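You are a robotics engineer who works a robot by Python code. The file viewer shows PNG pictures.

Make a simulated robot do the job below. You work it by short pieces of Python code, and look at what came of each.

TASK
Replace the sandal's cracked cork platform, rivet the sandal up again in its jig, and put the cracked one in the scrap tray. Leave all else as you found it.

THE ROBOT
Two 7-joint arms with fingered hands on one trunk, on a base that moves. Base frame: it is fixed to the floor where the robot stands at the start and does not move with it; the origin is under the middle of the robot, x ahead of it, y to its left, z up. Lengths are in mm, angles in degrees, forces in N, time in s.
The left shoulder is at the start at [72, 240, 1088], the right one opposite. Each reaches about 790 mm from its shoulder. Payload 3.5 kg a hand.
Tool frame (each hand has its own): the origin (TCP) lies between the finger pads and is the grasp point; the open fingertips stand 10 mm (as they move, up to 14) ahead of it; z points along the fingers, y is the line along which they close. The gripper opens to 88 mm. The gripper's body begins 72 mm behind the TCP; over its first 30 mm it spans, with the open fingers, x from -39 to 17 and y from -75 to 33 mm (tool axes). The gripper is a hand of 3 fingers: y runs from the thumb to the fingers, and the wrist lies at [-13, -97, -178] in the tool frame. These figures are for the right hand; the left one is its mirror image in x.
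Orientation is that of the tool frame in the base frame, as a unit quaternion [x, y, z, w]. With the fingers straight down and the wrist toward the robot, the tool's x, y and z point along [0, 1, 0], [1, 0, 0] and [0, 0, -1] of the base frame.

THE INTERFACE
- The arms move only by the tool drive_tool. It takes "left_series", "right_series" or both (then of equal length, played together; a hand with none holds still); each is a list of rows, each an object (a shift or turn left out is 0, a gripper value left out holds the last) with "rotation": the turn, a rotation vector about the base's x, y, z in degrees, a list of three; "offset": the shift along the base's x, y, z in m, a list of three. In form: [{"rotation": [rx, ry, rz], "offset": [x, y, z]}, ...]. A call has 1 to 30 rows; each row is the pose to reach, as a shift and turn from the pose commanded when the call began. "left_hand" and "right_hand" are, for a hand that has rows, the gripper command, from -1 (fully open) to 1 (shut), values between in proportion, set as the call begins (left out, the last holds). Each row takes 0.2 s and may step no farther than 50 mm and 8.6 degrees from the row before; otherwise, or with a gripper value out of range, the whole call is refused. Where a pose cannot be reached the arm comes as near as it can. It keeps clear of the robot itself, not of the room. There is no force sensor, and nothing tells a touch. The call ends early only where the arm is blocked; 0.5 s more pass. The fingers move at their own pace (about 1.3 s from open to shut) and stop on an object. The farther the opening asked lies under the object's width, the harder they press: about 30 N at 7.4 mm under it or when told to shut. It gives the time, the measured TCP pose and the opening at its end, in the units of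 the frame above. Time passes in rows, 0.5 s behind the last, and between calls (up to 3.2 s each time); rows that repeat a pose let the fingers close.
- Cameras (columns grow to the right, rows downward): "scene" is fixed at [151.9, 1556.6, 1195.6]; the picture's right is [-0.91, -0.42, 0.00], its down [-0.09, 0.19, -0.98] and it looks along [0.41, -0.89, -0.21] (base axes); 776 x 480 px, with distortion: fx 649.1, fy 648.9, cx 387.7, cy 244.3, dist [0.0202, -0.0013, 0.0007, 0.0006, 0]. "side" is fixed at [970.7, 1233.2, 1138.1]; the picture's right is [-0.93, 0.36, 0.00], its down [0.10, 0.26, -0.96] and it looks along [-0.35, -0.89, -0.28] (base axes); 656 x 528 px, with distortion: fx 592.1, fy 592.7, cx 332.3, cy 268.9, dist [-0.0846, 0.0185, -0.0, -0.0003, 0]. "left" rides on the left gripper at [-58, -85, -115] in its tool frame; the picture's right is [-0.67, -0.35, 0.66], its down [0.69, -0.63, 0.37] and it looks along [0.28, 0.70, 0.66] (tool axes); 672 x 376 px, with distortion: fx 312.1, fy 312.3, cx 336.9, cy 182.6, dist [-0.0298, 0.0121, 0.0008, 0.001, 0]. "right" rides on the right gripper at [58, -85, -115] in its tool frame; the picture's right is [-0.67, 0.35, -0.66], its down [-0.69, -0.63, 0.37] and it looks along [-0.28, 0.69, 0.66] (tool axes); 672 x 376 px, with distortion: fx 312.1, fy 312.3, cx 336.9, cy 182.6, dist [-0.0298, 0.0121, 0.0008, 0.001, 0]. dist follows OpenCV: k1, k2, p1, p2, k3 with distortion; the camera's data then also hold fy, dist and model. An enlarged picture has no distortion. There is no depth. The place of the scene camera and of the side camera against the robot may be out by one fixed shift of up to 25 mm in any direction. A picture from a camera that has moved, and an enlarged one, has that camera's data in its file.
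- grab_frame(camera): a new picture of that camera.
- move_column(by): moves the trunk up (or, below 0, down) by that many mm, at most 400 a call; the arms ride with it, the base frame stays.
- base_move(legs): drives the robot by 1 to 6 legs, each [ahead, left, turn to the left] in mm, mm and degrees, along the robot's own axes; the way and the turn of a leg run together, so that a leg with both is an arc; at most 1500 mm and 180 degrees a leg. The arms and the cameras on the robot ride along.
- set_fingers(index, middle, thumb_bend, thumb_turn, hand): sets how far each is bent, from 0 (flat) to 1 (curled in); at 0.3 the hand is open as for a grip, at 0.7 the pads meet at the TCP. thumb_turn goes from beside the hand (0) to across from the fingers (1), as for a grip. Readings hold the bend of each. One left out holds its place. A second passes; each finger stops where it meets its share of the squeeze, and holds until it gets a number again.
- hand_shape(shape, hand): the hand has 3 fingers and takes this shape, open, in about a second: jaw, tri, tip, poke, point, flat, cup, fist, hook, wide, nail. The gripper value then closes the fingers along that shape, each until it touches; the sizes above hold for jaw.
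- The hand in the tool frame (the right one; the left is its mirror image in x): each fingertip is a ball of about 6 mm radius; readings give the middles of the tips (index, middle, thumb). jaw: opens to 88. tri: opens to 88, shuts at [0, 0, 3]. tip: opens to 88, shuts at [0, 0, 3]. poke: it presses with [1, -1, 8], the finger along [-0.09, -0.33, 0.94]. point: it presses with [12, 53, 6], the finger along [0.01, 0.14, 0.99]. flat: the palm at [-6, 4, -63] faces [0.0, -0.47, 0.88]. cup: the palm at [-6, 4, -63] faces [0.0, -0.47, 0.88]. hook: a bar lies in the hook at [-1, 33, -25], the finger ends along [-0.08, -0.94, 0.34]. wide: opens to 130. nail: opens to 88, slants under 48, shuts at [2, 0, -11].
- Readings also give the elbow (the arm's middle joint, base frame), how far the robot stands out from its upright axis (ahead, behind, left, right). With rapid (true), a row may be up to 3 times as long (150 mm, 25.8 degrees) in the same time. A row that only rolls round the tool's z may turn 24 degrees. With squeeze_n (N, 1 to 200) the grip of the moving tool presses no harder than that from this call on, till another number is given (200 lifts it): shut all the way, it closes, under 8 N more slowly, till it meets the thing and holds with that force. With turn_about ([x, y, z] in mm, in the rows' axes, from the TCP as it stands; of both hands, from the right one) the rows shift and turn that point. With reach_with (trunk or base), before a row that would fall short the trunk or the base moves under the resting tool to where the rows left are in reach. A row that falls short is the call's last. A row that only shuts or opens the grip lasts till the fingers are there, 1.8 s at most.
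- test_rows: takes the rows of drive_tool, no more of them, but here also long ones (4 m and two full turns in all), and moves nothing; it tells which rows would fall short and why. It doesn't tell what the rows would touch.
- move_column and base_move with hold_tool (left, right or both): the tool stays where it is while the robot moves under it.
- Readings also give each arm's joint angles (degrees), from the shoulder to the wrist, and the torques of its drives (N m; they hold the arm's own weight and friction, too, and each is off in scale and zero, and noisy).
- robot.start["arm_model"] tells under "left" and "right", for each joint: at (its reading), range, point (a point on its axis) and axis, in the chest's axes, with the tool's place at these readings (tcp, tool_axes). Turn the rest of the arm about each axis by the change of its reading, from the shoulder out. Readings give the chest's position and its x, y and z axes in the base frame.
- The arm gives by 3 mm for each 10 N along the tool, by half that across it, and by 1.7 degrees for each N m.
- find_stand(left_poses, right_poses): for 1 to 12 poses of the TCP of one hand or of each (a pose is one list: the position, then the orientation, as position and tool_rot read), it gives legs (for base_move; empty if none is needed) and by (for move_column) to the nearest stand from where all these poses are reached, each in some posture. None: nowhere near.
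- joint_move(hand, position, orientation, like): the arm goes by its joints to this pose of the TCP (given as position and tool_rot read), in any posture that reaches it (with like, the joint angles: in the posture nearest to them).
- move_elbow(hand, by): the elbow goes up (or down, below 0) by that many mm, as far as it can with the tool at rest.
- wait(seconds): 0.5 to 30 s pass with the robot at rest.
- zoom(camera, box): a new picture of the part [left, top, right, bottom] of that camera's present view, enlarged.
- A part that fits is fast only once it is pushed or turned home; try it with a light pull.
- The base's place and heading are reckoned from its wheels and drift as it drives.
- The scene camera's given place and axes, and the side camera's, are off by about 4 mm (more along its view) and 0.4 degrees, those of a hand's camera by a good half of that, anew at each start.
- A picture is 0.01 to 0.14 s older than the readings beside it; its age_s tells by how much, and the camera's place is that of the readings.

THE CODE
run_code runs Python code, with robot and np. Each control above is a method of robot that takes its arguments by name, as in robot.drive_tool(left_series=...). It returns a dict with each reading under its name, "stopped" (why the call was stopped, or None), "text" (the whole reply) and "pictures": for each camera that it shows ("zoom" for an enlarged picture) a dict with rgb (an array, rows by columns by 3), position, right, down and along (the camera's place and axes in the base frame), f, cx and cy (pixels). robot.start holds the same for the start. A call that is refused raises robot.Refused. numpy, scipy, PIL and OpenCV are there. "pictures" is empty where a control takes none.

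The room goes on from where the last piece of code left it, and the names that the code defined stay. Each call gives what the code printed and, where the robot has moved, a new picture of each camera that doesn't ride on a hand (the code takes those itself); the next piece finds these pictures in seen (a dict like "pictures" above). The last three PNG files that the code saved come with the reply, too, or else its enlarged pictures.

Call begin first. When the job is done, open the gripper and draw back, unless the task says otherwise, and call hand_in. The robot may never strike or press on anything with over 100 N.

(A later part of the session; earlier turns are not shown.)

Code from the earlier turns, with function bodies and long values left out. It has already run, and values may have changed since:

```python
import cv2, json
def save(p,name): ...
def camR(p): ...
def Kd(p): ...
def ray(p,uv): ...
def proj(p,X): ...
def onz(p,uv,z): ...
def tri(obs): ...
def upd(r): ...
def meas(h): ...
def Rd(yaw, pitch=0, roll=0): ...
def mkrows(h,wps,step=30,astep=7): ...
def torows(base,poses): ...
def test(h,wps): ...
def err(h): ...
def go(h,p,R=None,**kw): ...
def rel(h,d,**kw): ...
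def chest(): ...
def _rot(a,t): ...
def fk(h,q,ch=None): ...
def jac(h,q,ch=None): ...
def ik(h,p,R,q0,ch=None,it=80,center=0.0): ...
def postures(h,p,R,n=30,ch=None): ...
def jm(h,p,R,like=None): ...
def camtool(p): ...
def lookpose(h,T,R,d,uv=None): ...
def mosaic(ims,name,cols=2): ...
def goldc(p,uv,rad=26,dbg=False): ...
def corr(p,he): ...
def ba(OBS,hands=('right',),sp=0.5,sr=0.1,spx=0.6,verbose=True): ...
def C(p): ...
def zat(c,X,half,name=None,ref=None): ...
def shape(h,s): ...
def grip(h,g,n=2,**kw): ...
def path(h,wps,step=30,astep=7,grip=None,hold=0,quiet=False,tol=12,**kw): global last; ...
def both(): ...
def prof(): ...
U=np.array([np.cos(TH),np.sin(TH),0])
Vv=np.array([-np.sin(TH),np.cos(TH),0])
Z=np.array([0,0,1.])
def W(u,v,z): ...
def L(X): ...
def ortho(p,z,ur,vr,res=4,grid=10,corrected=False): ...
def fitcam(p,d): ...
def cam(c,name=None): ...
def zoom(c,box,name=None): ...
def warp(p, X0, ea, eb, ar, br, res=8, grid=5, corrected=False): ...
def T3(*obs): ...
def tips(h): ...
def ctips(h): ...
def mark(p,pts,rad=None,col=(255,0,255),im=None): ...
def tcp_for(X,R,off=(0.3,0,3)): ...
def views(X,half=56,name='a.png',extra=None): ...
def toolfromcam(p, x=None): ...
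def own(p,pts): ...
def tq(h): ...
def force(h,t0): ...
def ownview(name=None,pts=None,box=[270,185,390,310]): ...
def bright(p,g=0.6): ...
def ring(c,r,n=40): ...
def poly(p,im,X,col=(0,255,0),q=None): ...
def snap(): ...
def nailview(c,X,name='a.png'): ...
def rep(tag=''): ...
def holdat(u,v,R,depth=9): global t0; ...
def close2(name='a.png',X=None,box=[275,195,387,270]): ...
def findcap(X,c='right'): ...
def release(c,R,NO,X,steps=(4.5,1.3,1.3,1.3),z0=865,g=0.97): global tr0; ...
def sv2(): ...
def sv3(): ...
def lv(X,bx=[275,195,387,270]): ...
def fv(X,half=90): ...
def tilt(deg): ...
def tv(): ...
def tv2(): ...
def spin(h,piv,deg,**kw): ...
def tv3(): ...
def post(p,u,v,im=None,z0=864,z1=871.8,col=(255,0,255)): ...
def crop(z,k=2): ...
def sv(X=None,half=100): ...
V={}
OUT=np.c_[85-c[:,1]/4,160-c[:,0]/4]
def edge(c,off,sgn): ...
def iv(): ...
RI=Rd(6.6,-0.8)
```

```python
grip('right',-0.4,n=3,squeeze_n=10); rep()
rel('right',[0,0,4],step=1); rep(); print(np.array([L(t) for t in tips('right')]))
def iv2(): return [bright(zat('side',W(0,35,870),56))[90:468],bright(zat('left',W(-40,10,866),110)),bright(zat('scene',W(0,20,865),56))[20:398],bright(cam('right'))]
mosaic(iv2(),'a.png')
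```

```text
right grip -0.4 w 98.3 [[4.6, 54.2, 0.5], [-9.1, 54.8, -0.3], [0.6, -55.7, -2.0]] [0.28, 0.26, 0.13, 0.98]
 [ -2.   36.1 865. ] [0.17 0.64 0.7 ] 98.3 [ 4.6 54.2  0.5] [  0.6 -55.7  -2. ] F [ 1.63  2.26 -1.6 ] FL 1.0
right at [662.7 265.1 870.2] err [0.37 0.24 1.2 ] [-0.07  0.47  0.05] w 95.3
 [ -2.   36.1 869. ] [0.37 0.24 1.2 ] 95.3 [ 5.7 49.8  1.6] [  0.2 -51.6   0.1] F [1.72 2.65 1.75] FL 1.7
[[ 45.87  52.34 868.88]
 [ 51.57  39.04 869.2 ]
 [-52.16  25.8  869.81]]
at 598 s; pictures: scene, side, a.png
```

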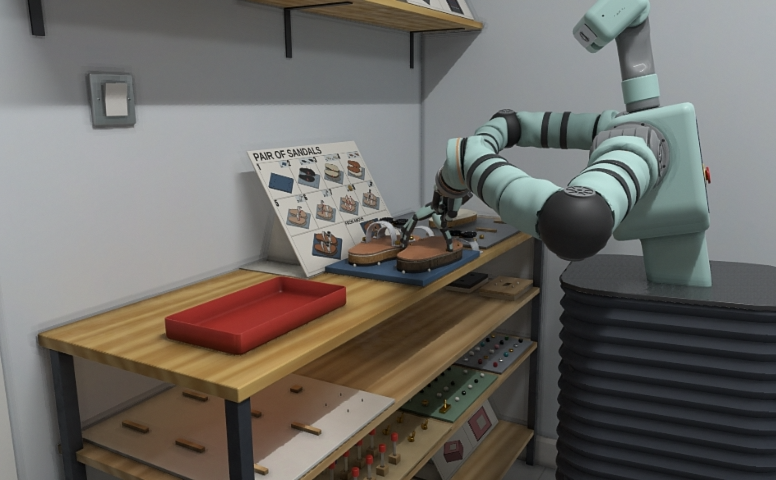

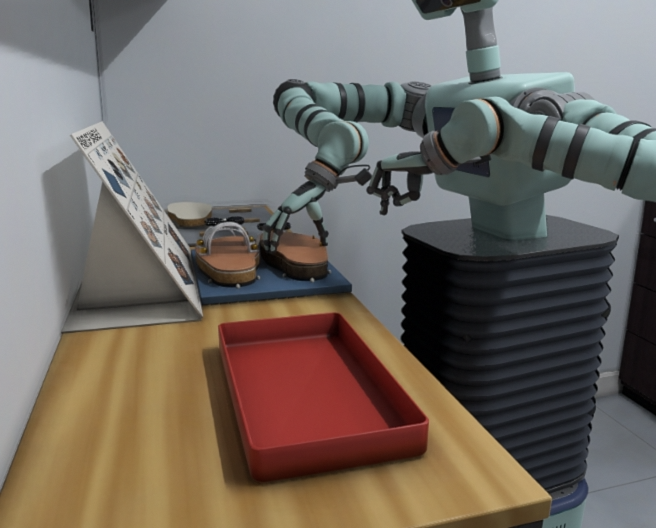

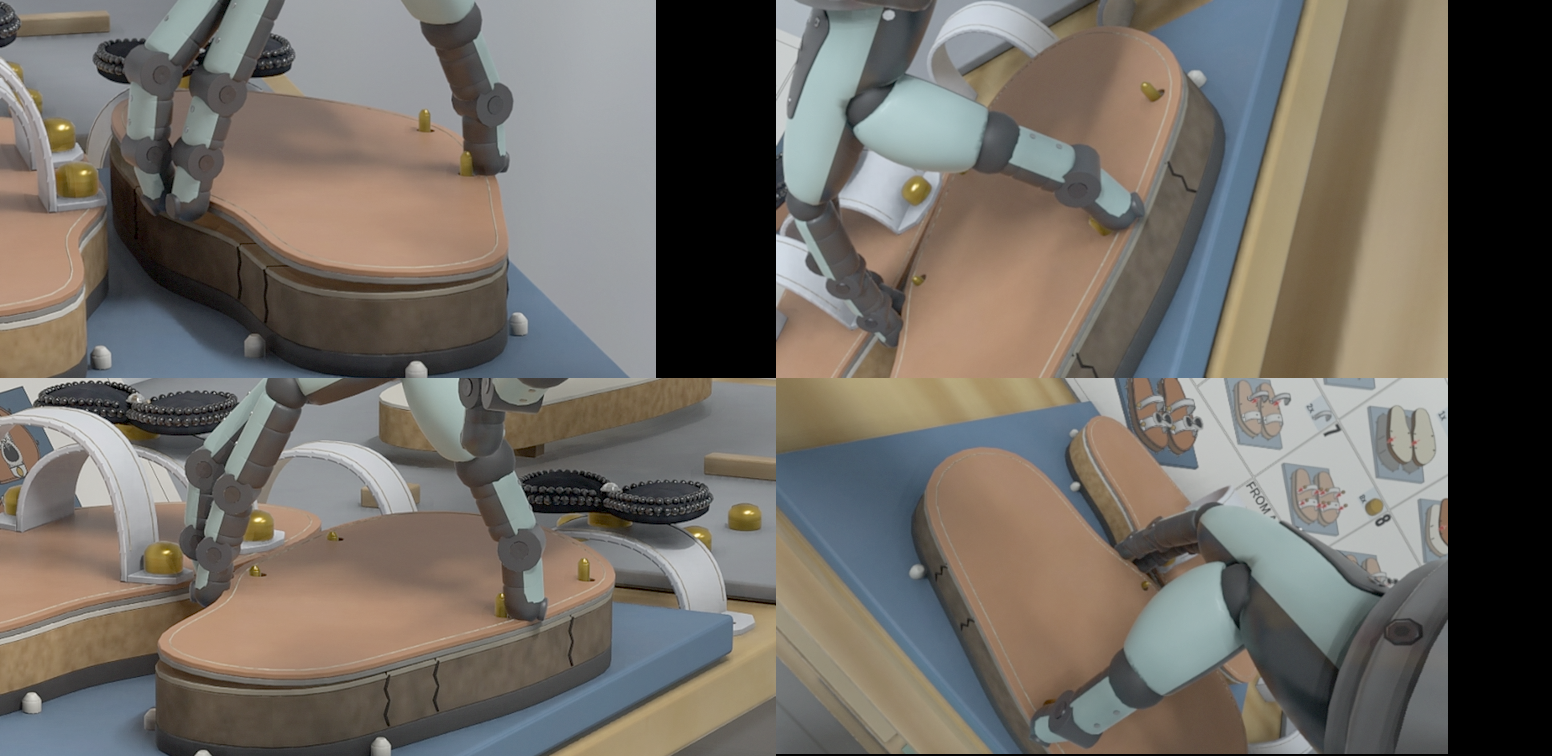

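```python
grip('right',-0.66,n=4,squeeze_n=5); o=[bright(zat('side',W(0,35,870),56))[90:468]]
go('right',W(-2,36.1,915),RI,step=5)
sh=[]
for g in (-0.5,-0.4,-0.3,-0.2):
    grip('right',g,n=3,squeeze_n=5); sh.append(bright(zat('side',W(0,35,930),56))[90:468])
shape('right','nail'); sh.append(bright(zat('side',W(0,35,930),56))[90:468])
mosaic(o+sh,'a.png')
```

```text
right grip -0.66 w 109.3 [[5.0, 58.8, -4.0], [-8.9, 60.2, -2.9], [-0.3, -60.6, -3.5]] [0.24, 0.24, 0.0, 1.0]
right at [662.2 265.9 914.3] err [-0.13  1.04 -0.7 ] [0.18 0.24 0.05] w 109.3
right grip -0.5 w 94.0 [[4.6, 54.1, 0.5], [-8.7, 55.2, 1.1], [0.0, -55.4, -0.6]] [0.27, 0.27, 0.18, 0.97]
right grip -0.4 w 93.8 [[5.9, 49.4, 1.6], [-9.1, 50.9, 2.2], [0.0, -49.6, 0.8]] [0.32, 0.29, 0.38, 0.97]
right grip -0.3 w 83.7 [[5.1, 47.9, 2.4], [-9.4, 47.6, 3.6], [-0.1, -48.3, 2.0]] [0.32, 0.32, 0.32, 0.97]
right grip -0.2 w 78.7 [[4.6, 42.8, 3.7], [-9.0, 44.3, 3.3], [0.2, -46.1, 2.2]] [0.34, 0.35, 0.35, 0.98]
nail [[0.6, 50.0, 1.8], [-7.7, -3.3, -37.5], [0.1, -50.5, 0.9]] 88.1 [0.3, 0.92, 0.33, 0.97]
at 608 s; pictures: scene, side, a.png
```

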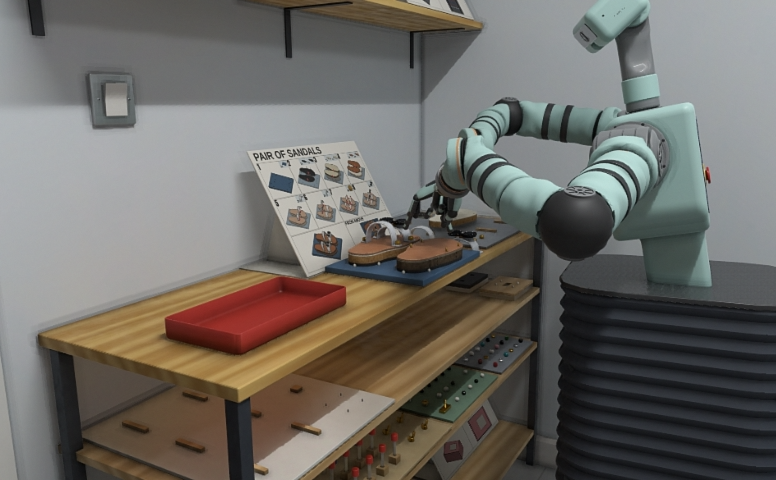

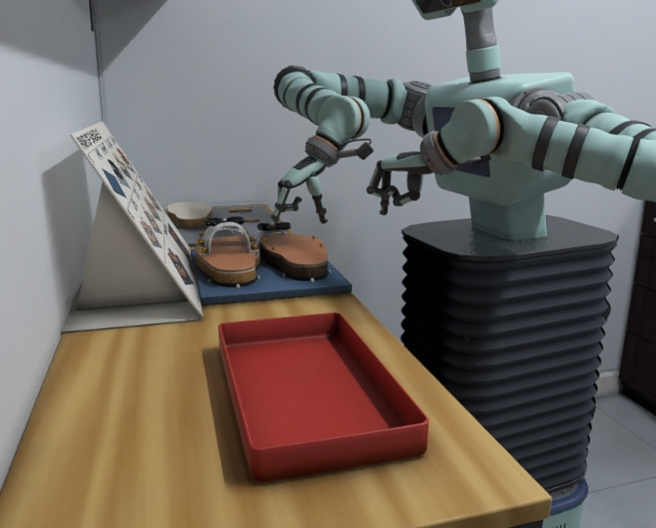

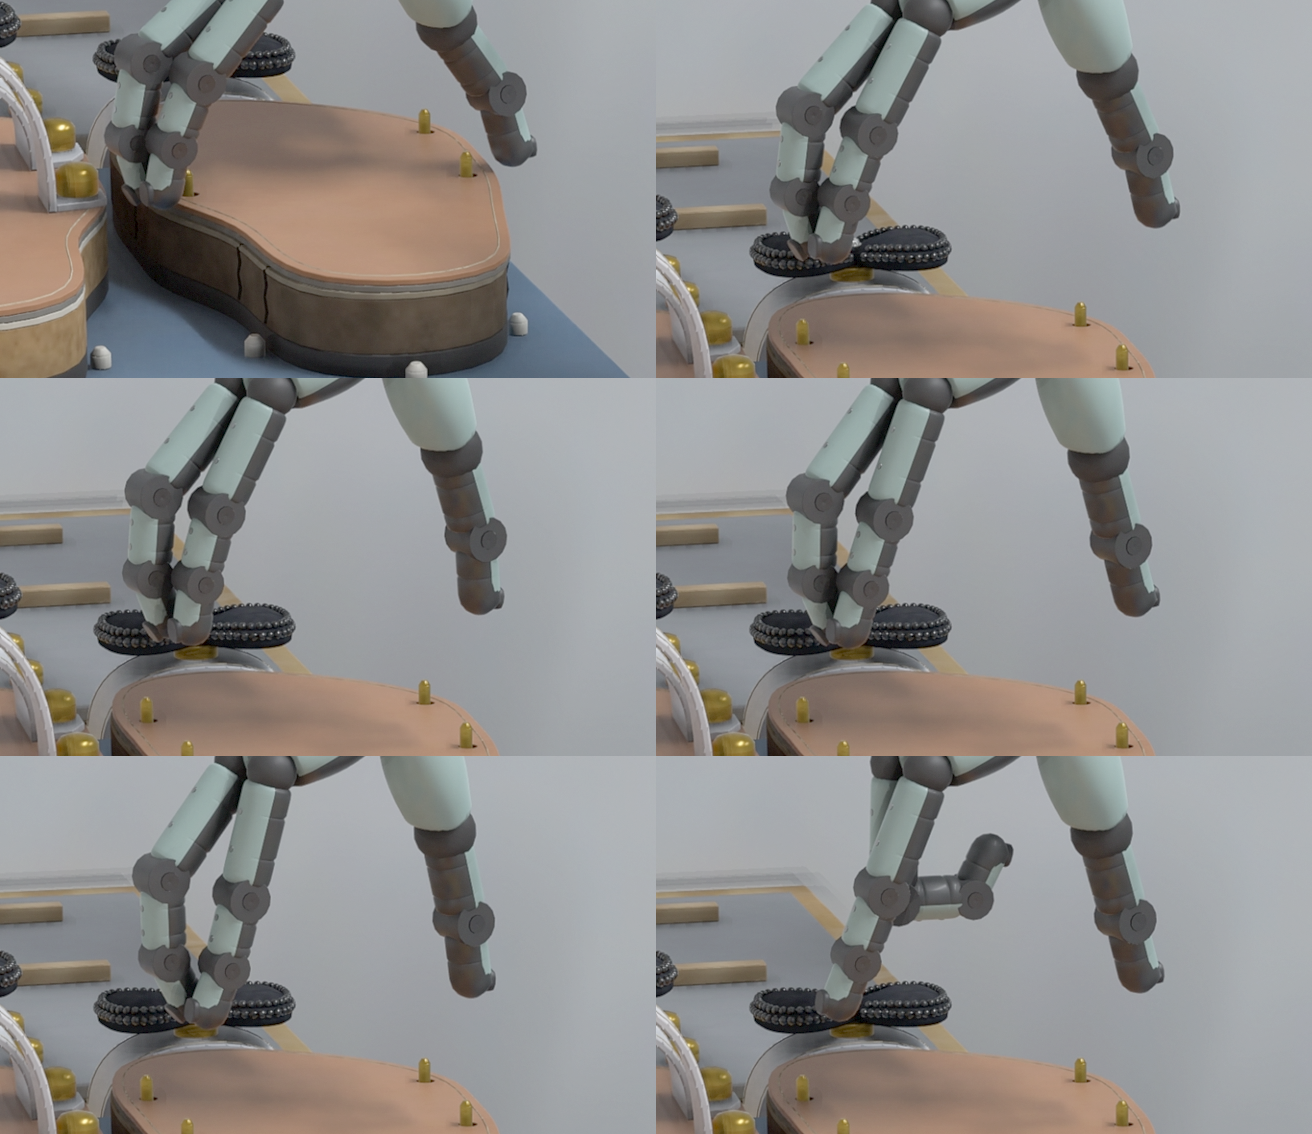

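```python
go('right',W(-2,36,960),RI,step=10,quiet=True); shape('right','wide'); grip('right',-0.6,n=3,squeeze_n=5)
go('right',W(25,-25,1000),RI,step=12); V['r3']=cam('right')
def outl(im,du=0,dv=0,th=0,ur=(-75,85),vr=(-115,160),res=4,col=(255,0,255),st_=12):
    c,s=np.cos(np.radians(th)),np.sin(np.radians(th)); P=OUT@np.array([[c,s],[-s,c]])+[du,dv]
    for u,v in P[::st_]: cv2.circle(im,(int(round((vr[1]-v)*res)),int(round((ur[1]-u)*res))),1,col,-1)
    return im
im=bright(ortho(V['r3'],864,(-75,85),(-115,160),res=4)); save(outl(im),'a.png')
l=cam('left'); im=bright(ortho(l,864,(-75,85),(-115,160),res=4)); save(outl(im),'b.png')
```

```text
wide [[5.5, 67.1, -7.5], [-8.5, 64.8, -7.9], [1.2, -69.8, -12.0]] 118.7 [0.14, 0.19, 0.0, 1.0]
right grip -0.6 w 97.0 [[4.9, 53.5, -0.1], [-8.9, 57.5, -0.8], [-0.3, -58.6, -3.1]] [0.25, 0.25, 0.05, 0.98]
right at [ 682.2  201.9 1000.8] err [-1.26  0.41  0.8 ] [0.18 0.24 0.05] w 97.0
at 615 s; pictures: scene, side, a.png, b.png
```

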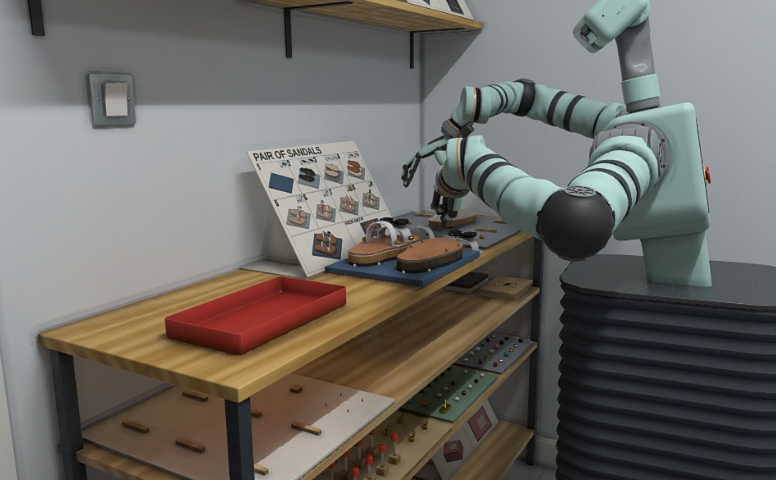

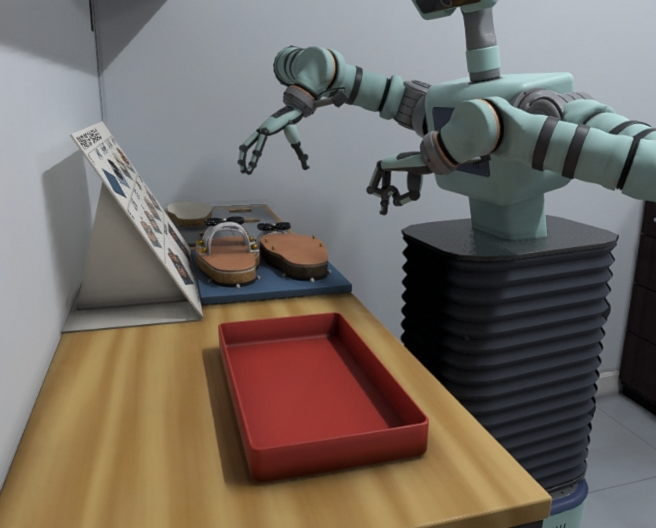

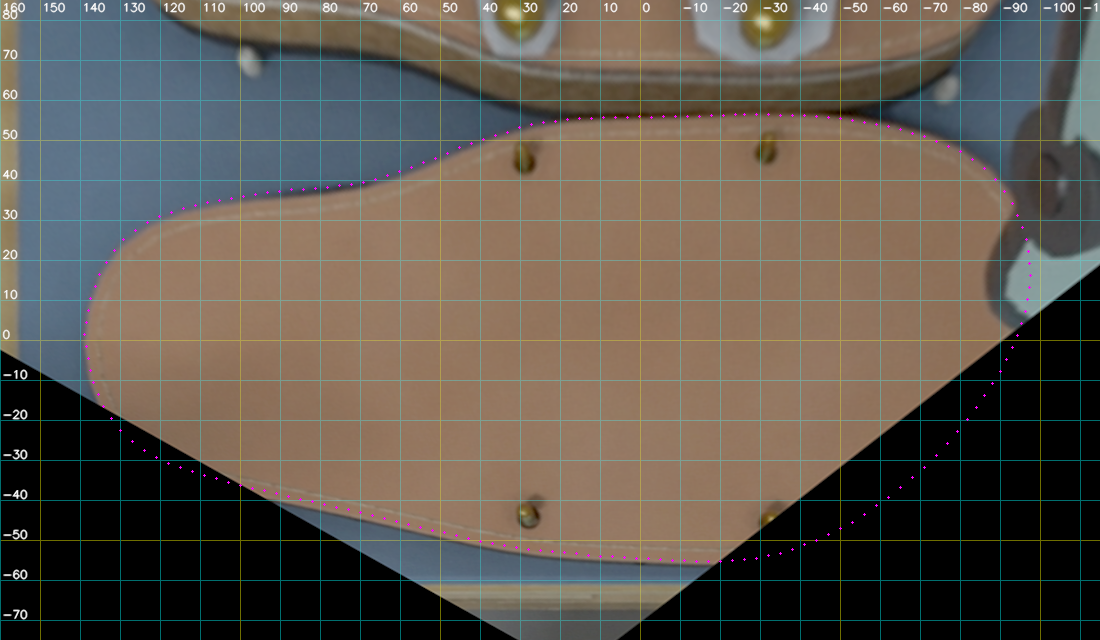

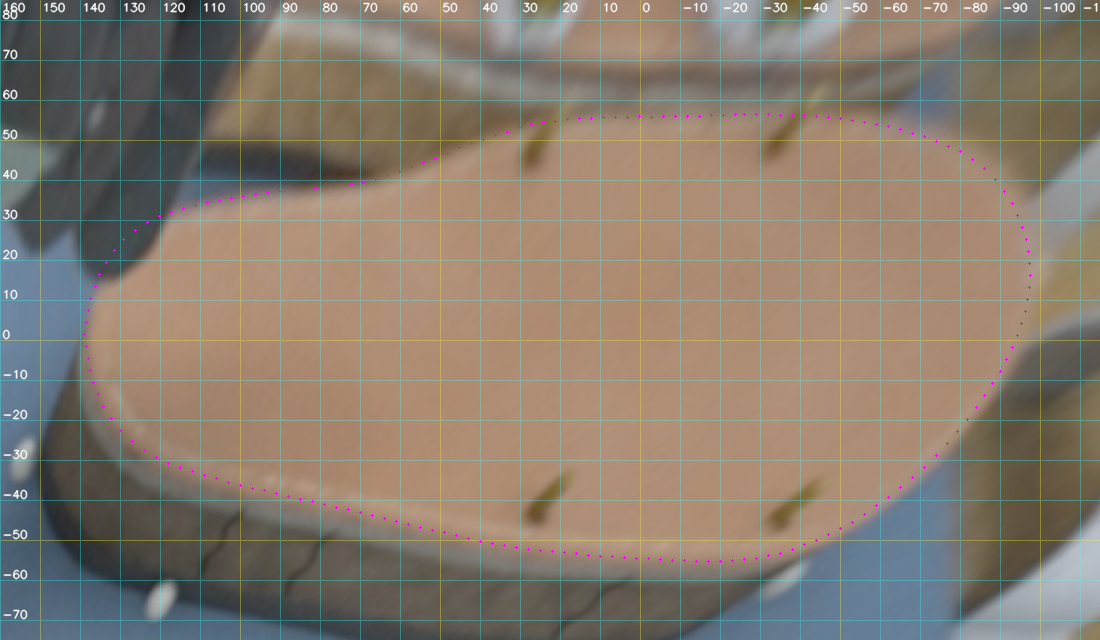

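```python
RI=Rd(6.6,-1.5)
grip('right',-0.68,n=3,squeeze_n=5)
go('right',W(-3.0,36,905),RI,step=12,quiet=True); go('right',W(-3.0,36,872),RI,step=5,quiet=True)
go('right',W(-3.0,36,861.0),RI,step=2); tr0=tq('right'); print(np.array([L(t) for t in tips('right')]))
grip('right',-0.4,n=5,squeeze_n=5); rep(); print(np.array([L(t) for t in tips('right')]))
mosaic(iv(),'a.png')
```

```text
right grip -0.68 w 109.4 [[5.4, 59.4, -3.5], [-9.2, 61.0, -2.9], [-0.1, -59.5, -4.5]] [0.23, 0.23, 0.0, 1.0]
right at [660.4 266.4 862.2] err [-0.93  1.55  1.2 ] [0.14 0.29 0.05] w 109.9
[[ 52.81  55.1  866.99]
 [ 57.44  41.16 866.38]
 [-62.32  24.91 865.42]]
right grip -0.4 w 95.6 [[4.9, 53.5, 1.8], [-8.5, 54.2, 0.7], [1.0, -57.4, -2.4]] [0.26, 0.27, 0.09, 0.97]
 [ -3.  36. 861.] [1.07 1.65 0.8 ] 95.6 [ 4.9 53.5  1.8] [  1.  -57.4  -2.4] F [1.1  1.52 3.15] FL 0.6
[[ 49.24  53.71 861.55]
 [ 52.69  40.74 862.61]
 [-58.47  26.72 862.56]]
at 626 s; pictures: scene, side, a.png
```

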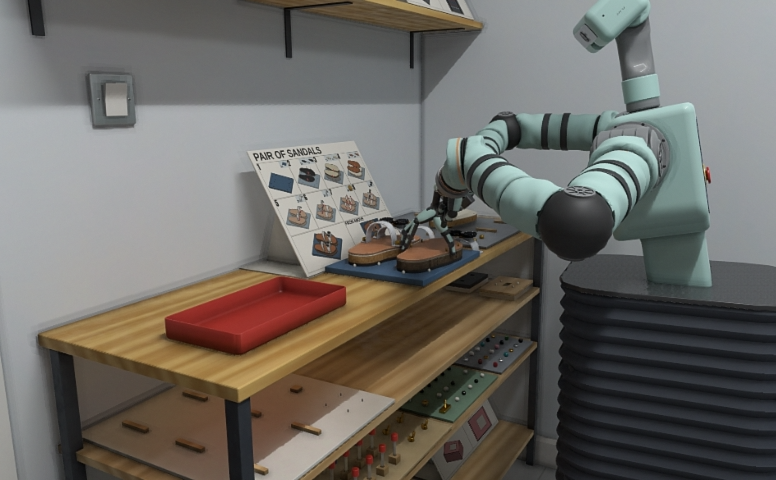

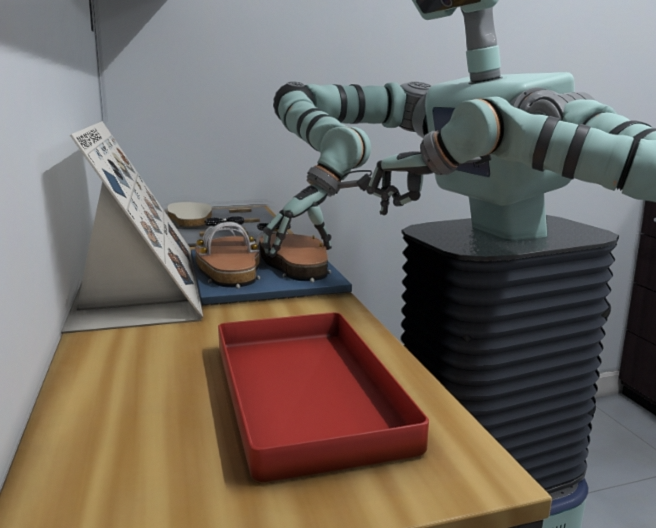

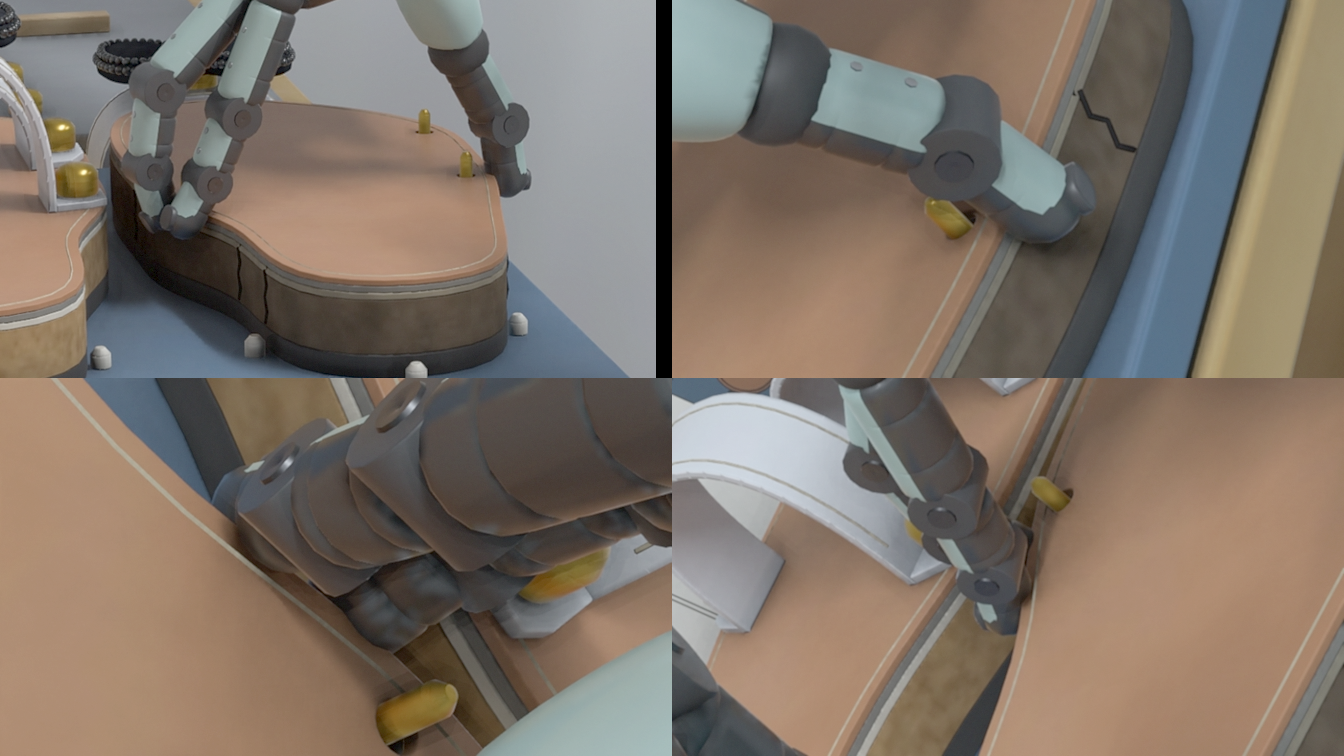

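```python
o=[]
for k in range(2):
    rel('right',[0,0,3],step=1,quiet=True); rep(); print(np.array([L(t) for t in tips('right')]))
    o+=[bright(zat('side',W(0,35,870),56))[90:468],bright(zat('scene',W(0,20,865),56))[20:398,50:722]]
mosaic(o,'a.png')
```

```text
[ -3.  36. 864.] [ 0.07  1.75 -0.4 ] 96.5 [ 4.9 53.5  1.8] [  1.  -57.4  -2.4] F [ 2.31  4.18 -1.8 ] FL -0.6
[[ 48.23  53.71 863.26]
 [ 52.54  40.11 864.36]
 [-59.48  26.73 864.45]]
 [ -3.  36. 867.] [ 1.37  1.35 -1.2 ] 96.1 [ 5.8 52.2  1.2] [  1.  -57.4  -2.4] F [ 1.97  4.02 -2.97] FL 0.7
[[ 48.14  53.9  865.88]
 [ 52.26  41.07 866.48]
 [-58.17  26.61 866.81]]
at 628 s; pictures: scene, side, a.png
```

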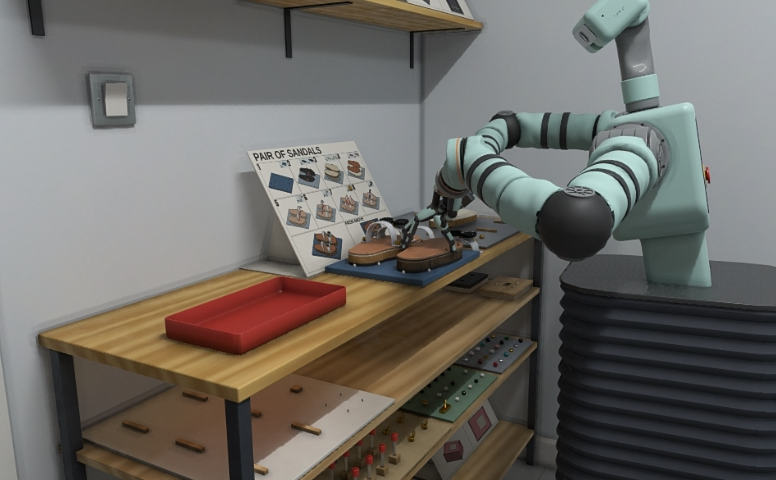

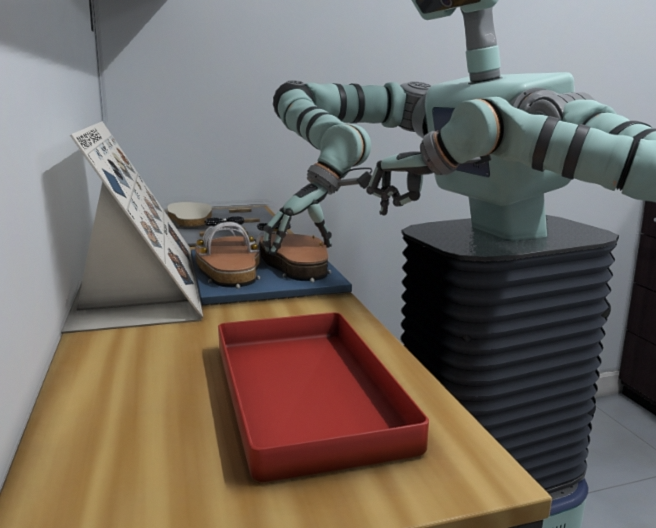

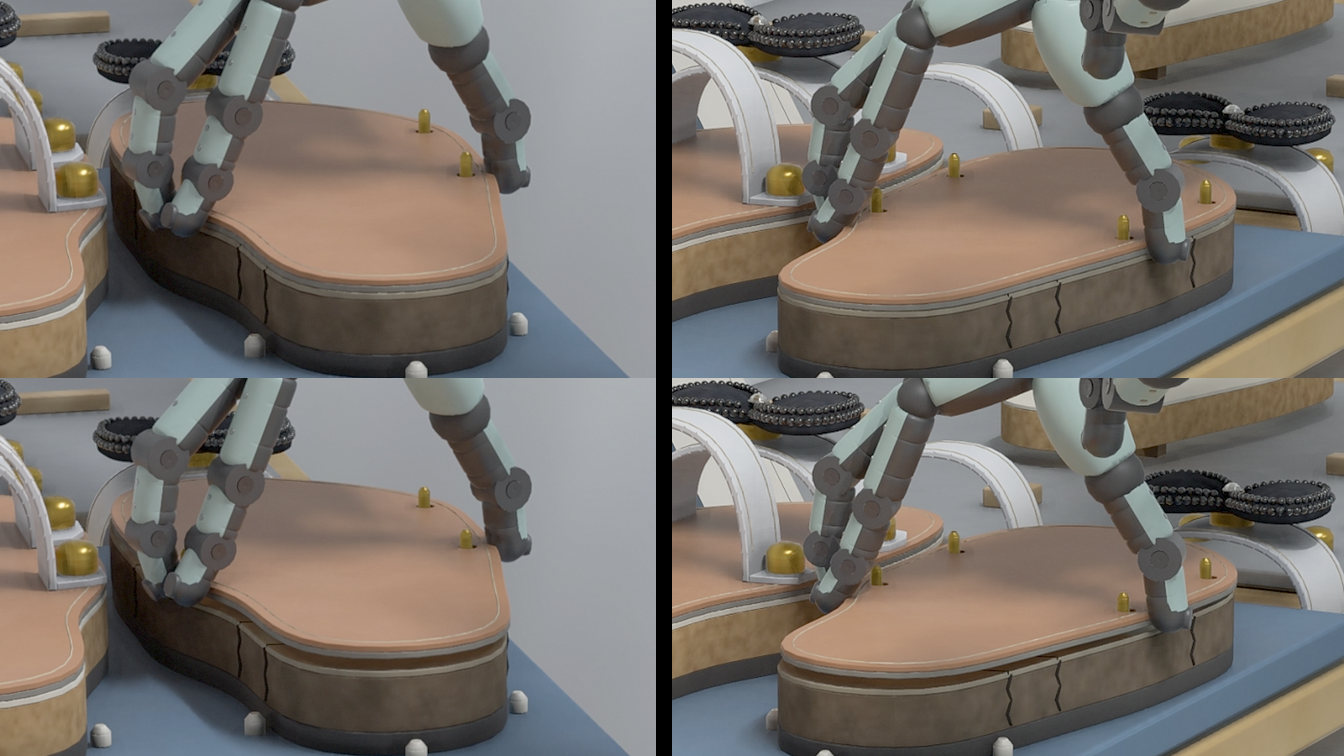

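```python
def hv(): return [bright(zat('side',W(0,35,870),56))[90:468],bright(zat('left',W(-46,0,868),56)),bright(zat('right',W(46,35,868),56)),bright(zat('scene',W(0,20,865),56))[20:398,50:722]]
rel('right',0.8*U+1.0*Vv,step=1,quiet=True); rep(); print(np.array([L(t) for t in tips('right')]))
mosaic(hv(),'a.png')
```

```text
[ -2.2  37.  867. ] [-1.42  0.23 -0.1 ] 96.0 [ 5.8 52.2  1.2] [  0.1 -56.9  -1.9] F [ 0.76  0.93 -1.38] FL 2.0
[[ 46.27  53.52 866.98]
 [ 50.38  40.69 867.58]
 [-59.36  25.46 867.42]]
at 628 s; pictures: scene, side, a.png
```

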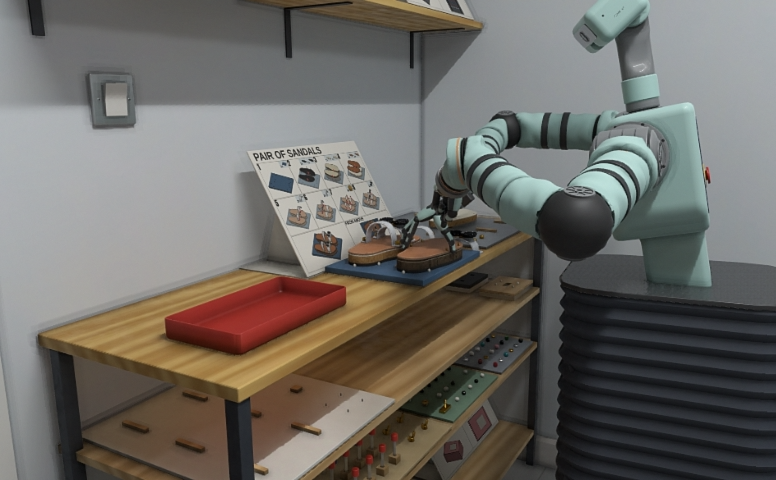

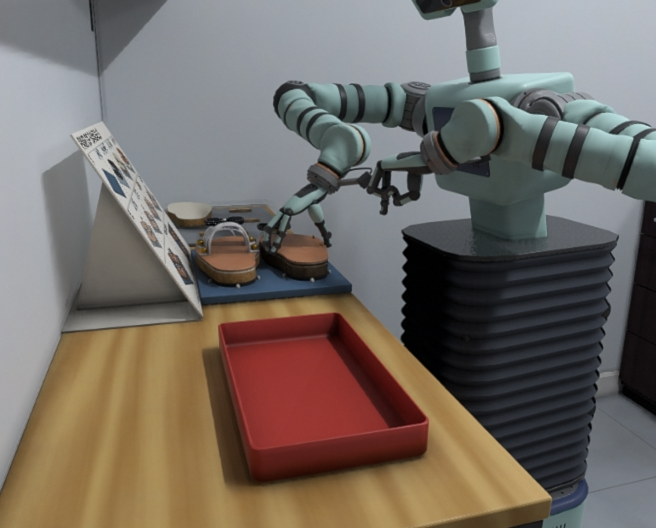

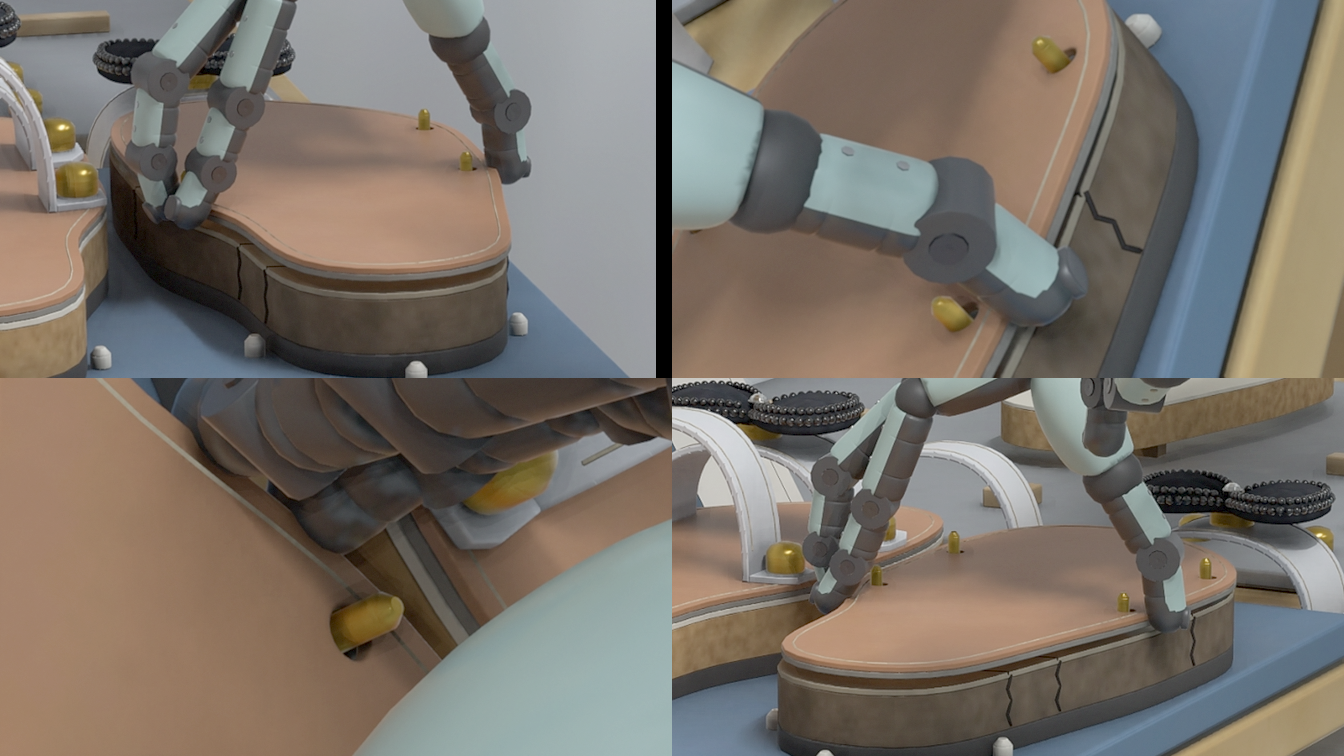

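```python
o=[]
for k in range(2):
    rel('right',3*Z+(0.5*U+0.7*Vv if k==0 else 0),step=1,quiet=True); rep(); print(np.array([L(t) for t in tips('right')]))
    o+=[bright(zat('side',W(0,35,870),56))[90:468],bright(zat('scene',W(0,20,865),56))[20:398,50:722]]
mosaic(o,'a.png')
```

```text
[ -1.7  37.7 870. ] [0.32 0.28 1.  ] 94.1 [ 4.8 50.3  2.1] [  0.1 -53.5  -1. ] F [2.05 0.33 0.34] FL 1.0
[[ 46.81  53.2  869.95]
 [ 51.71  40.75 870.73]
 [-53.76  26.94 870.87]]
 [ -1.7  37.7 873. ] [ 0.72 -0.12 -0.1 ] 90.3 [ 4.6 49.1  1.8] [  0.1 -52.6  -0.2] F [ 1.94  0.92 -0.49] FL 1.8
[[ 46.14  52.33 872.32]
 [ 51.94  40.06 871.16]
 [-52.44  26.83 871.77]]
at 630 s; pictures: scene, side, a.png
```

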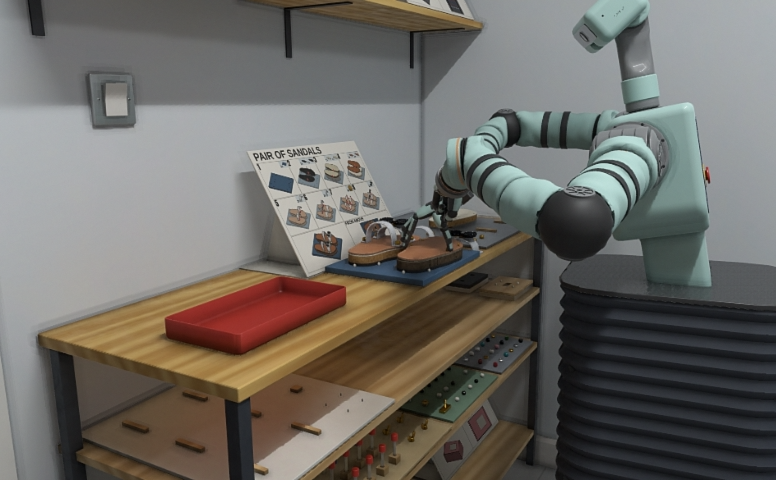

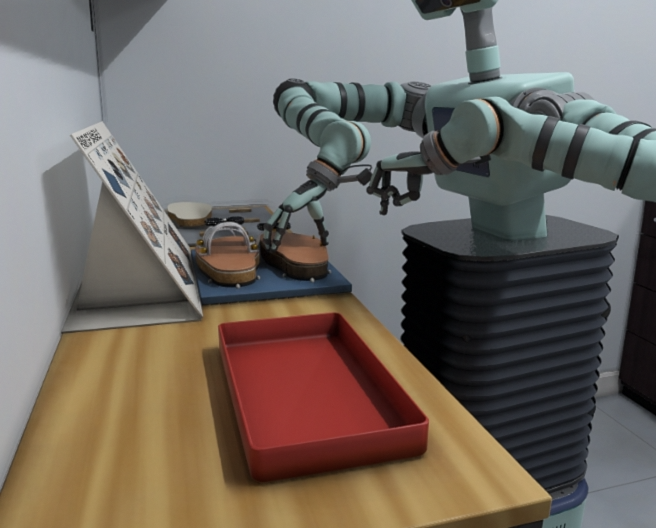

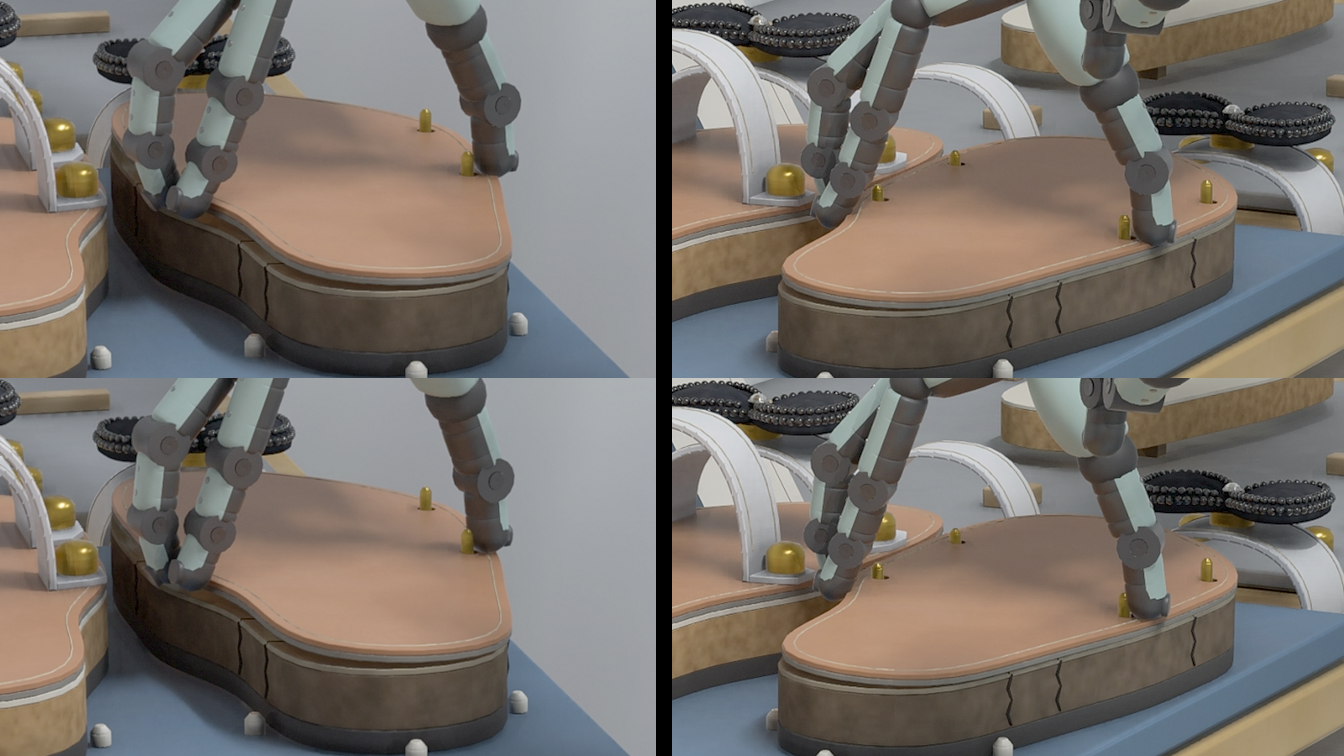

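```python
grip('right',-0.66,n=4,squeeze_n=5)
go('right',W(-2,38,905),RI,step=5,quiet=True)
RJ=Rd(-7.4,-0.8)
go('right',W(-3,74,905),RJ,step=10,astep=4,quiet=True); shape('right','jaw')
go('right',W(-3,74,872),RJ,step=6,quiet=True); print(np.array([L(t) for t in tips('right')]))
def jv(): return [bright(zat('side',W(0,55,870),56))[90:468],bright(zat('left',W(-44,70,866),56)),bright(zat('right',W(38,72,866),56)),bright(zat('scene',W(0,30,865),56))[20:398,50:722]]
mosaic(jv(),'a.png')
```

```text
right grip -0.66 w 102.3 [[4.8, 56.8, -1.2], [-9.5, 60.3, -2.2], [-0.1, -60.1, -3.7]] [0.23, 0.24, 0.0, 1.0]
jaw [[5.3, 49.7, 1.7], [-9.3, 50.0, 3.2], [0.1, -50.9, 0.5]] 81.9 [0.3, 0.3, 0.34, 0.98]
[[ 45.69  77.3  871.01]
 [ 45.57  62.7  869.5 ]
 [-55.02  75.14 870.78]]
at 644 s; pictures: scene, side, a.png
```

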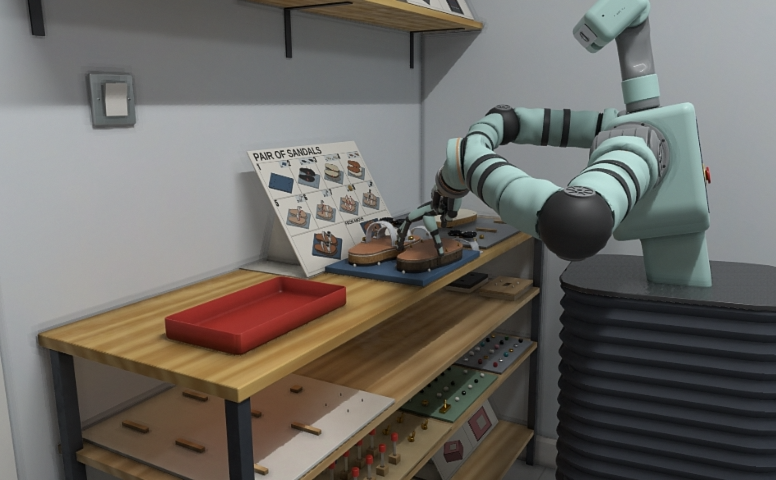

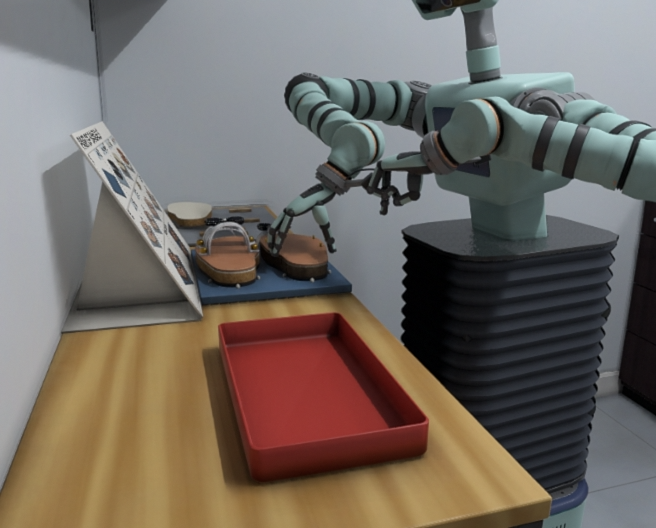

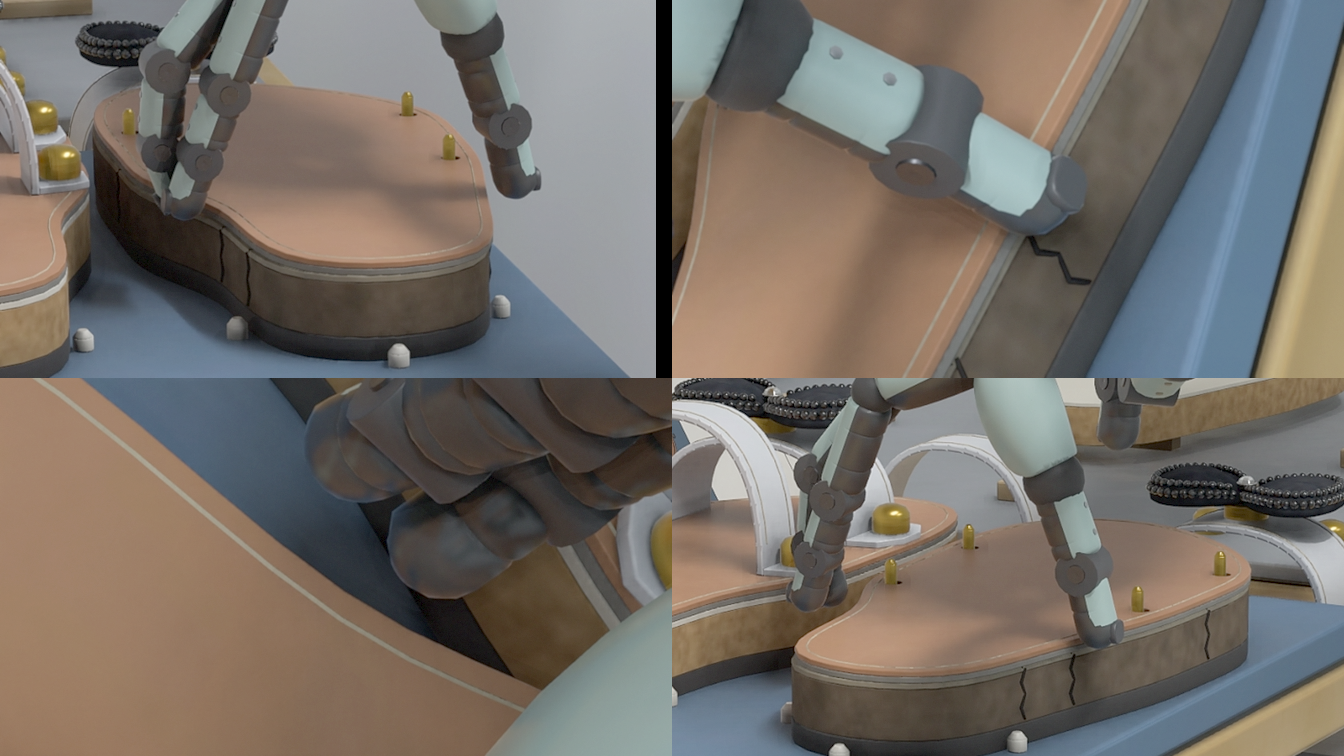

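```python
go('right',W(-2.3,74,864.3),RJ,step=2,quiet=True); tr0=tq('right')
grip('right',-0.65,n=5,squeeze_n=5); rep(); print(np.array([L(t) for t in tips('right')]))
def sv2(): return [bright(zat('side',W(0,55,870),56))[90:468],bright(zat('scene',W(0,30,865),56))[20:398,50:722]]
o=sv2()
for k in range(2):
    rel('right',[0,0,3],step=1,quiet=True); rep(); print(np.array([L(t) for t in tips('right')])); o+=sv2()
mosaic(o,'a.png')
```

```text
right grip -0.65 w 75.2 [[4.8, 42.7, 2.8], [-9.0, 46.7, 3.5], [0.3, -45.2, 2.7]] [0.36, 0.33, 0.37, 0.98]
 [ -2.3  74.  864.3] [-0.6   2.28  0.1 ] 75.2 [ 4.8 42.7  2.8] [  0.3 -45.2   2.7] F [ 0.65  2.58 -1.88] FL 1.4
[[ 39.75  79.72 862.2 ]
 [ 43.34  65.8  861.58]
 [-48.24  77.87 861.05]]
 [ -2.3  74.  867.3] [ 0.5   1.28 -1.6 ] 74.9 [ 6.5 42.4  3.5] [  1.6 -45.    2.3] F [ 1.67  4.68 -4.19] FL 0.8
[[ 40.7   80.53 862.79]
 [ 44.53  64.91 862.88]
 [-46.82  78.28 862.75]]
 [ -2.3  74.  870.3] [-0.5   0.78 -0.8 ] 74.6 [ 6.5 42.4  3.5] [  0.1 -44.5   1.8] F [ 1.49  4.64 -3.6 ] FL 0.2
[[ 39.76  79.87 866.59]
 [ 43.56  64.25 866.69]
 [-47.32  76.24 867.06]]
at 651 s; pictures: scene, side, a.png
```

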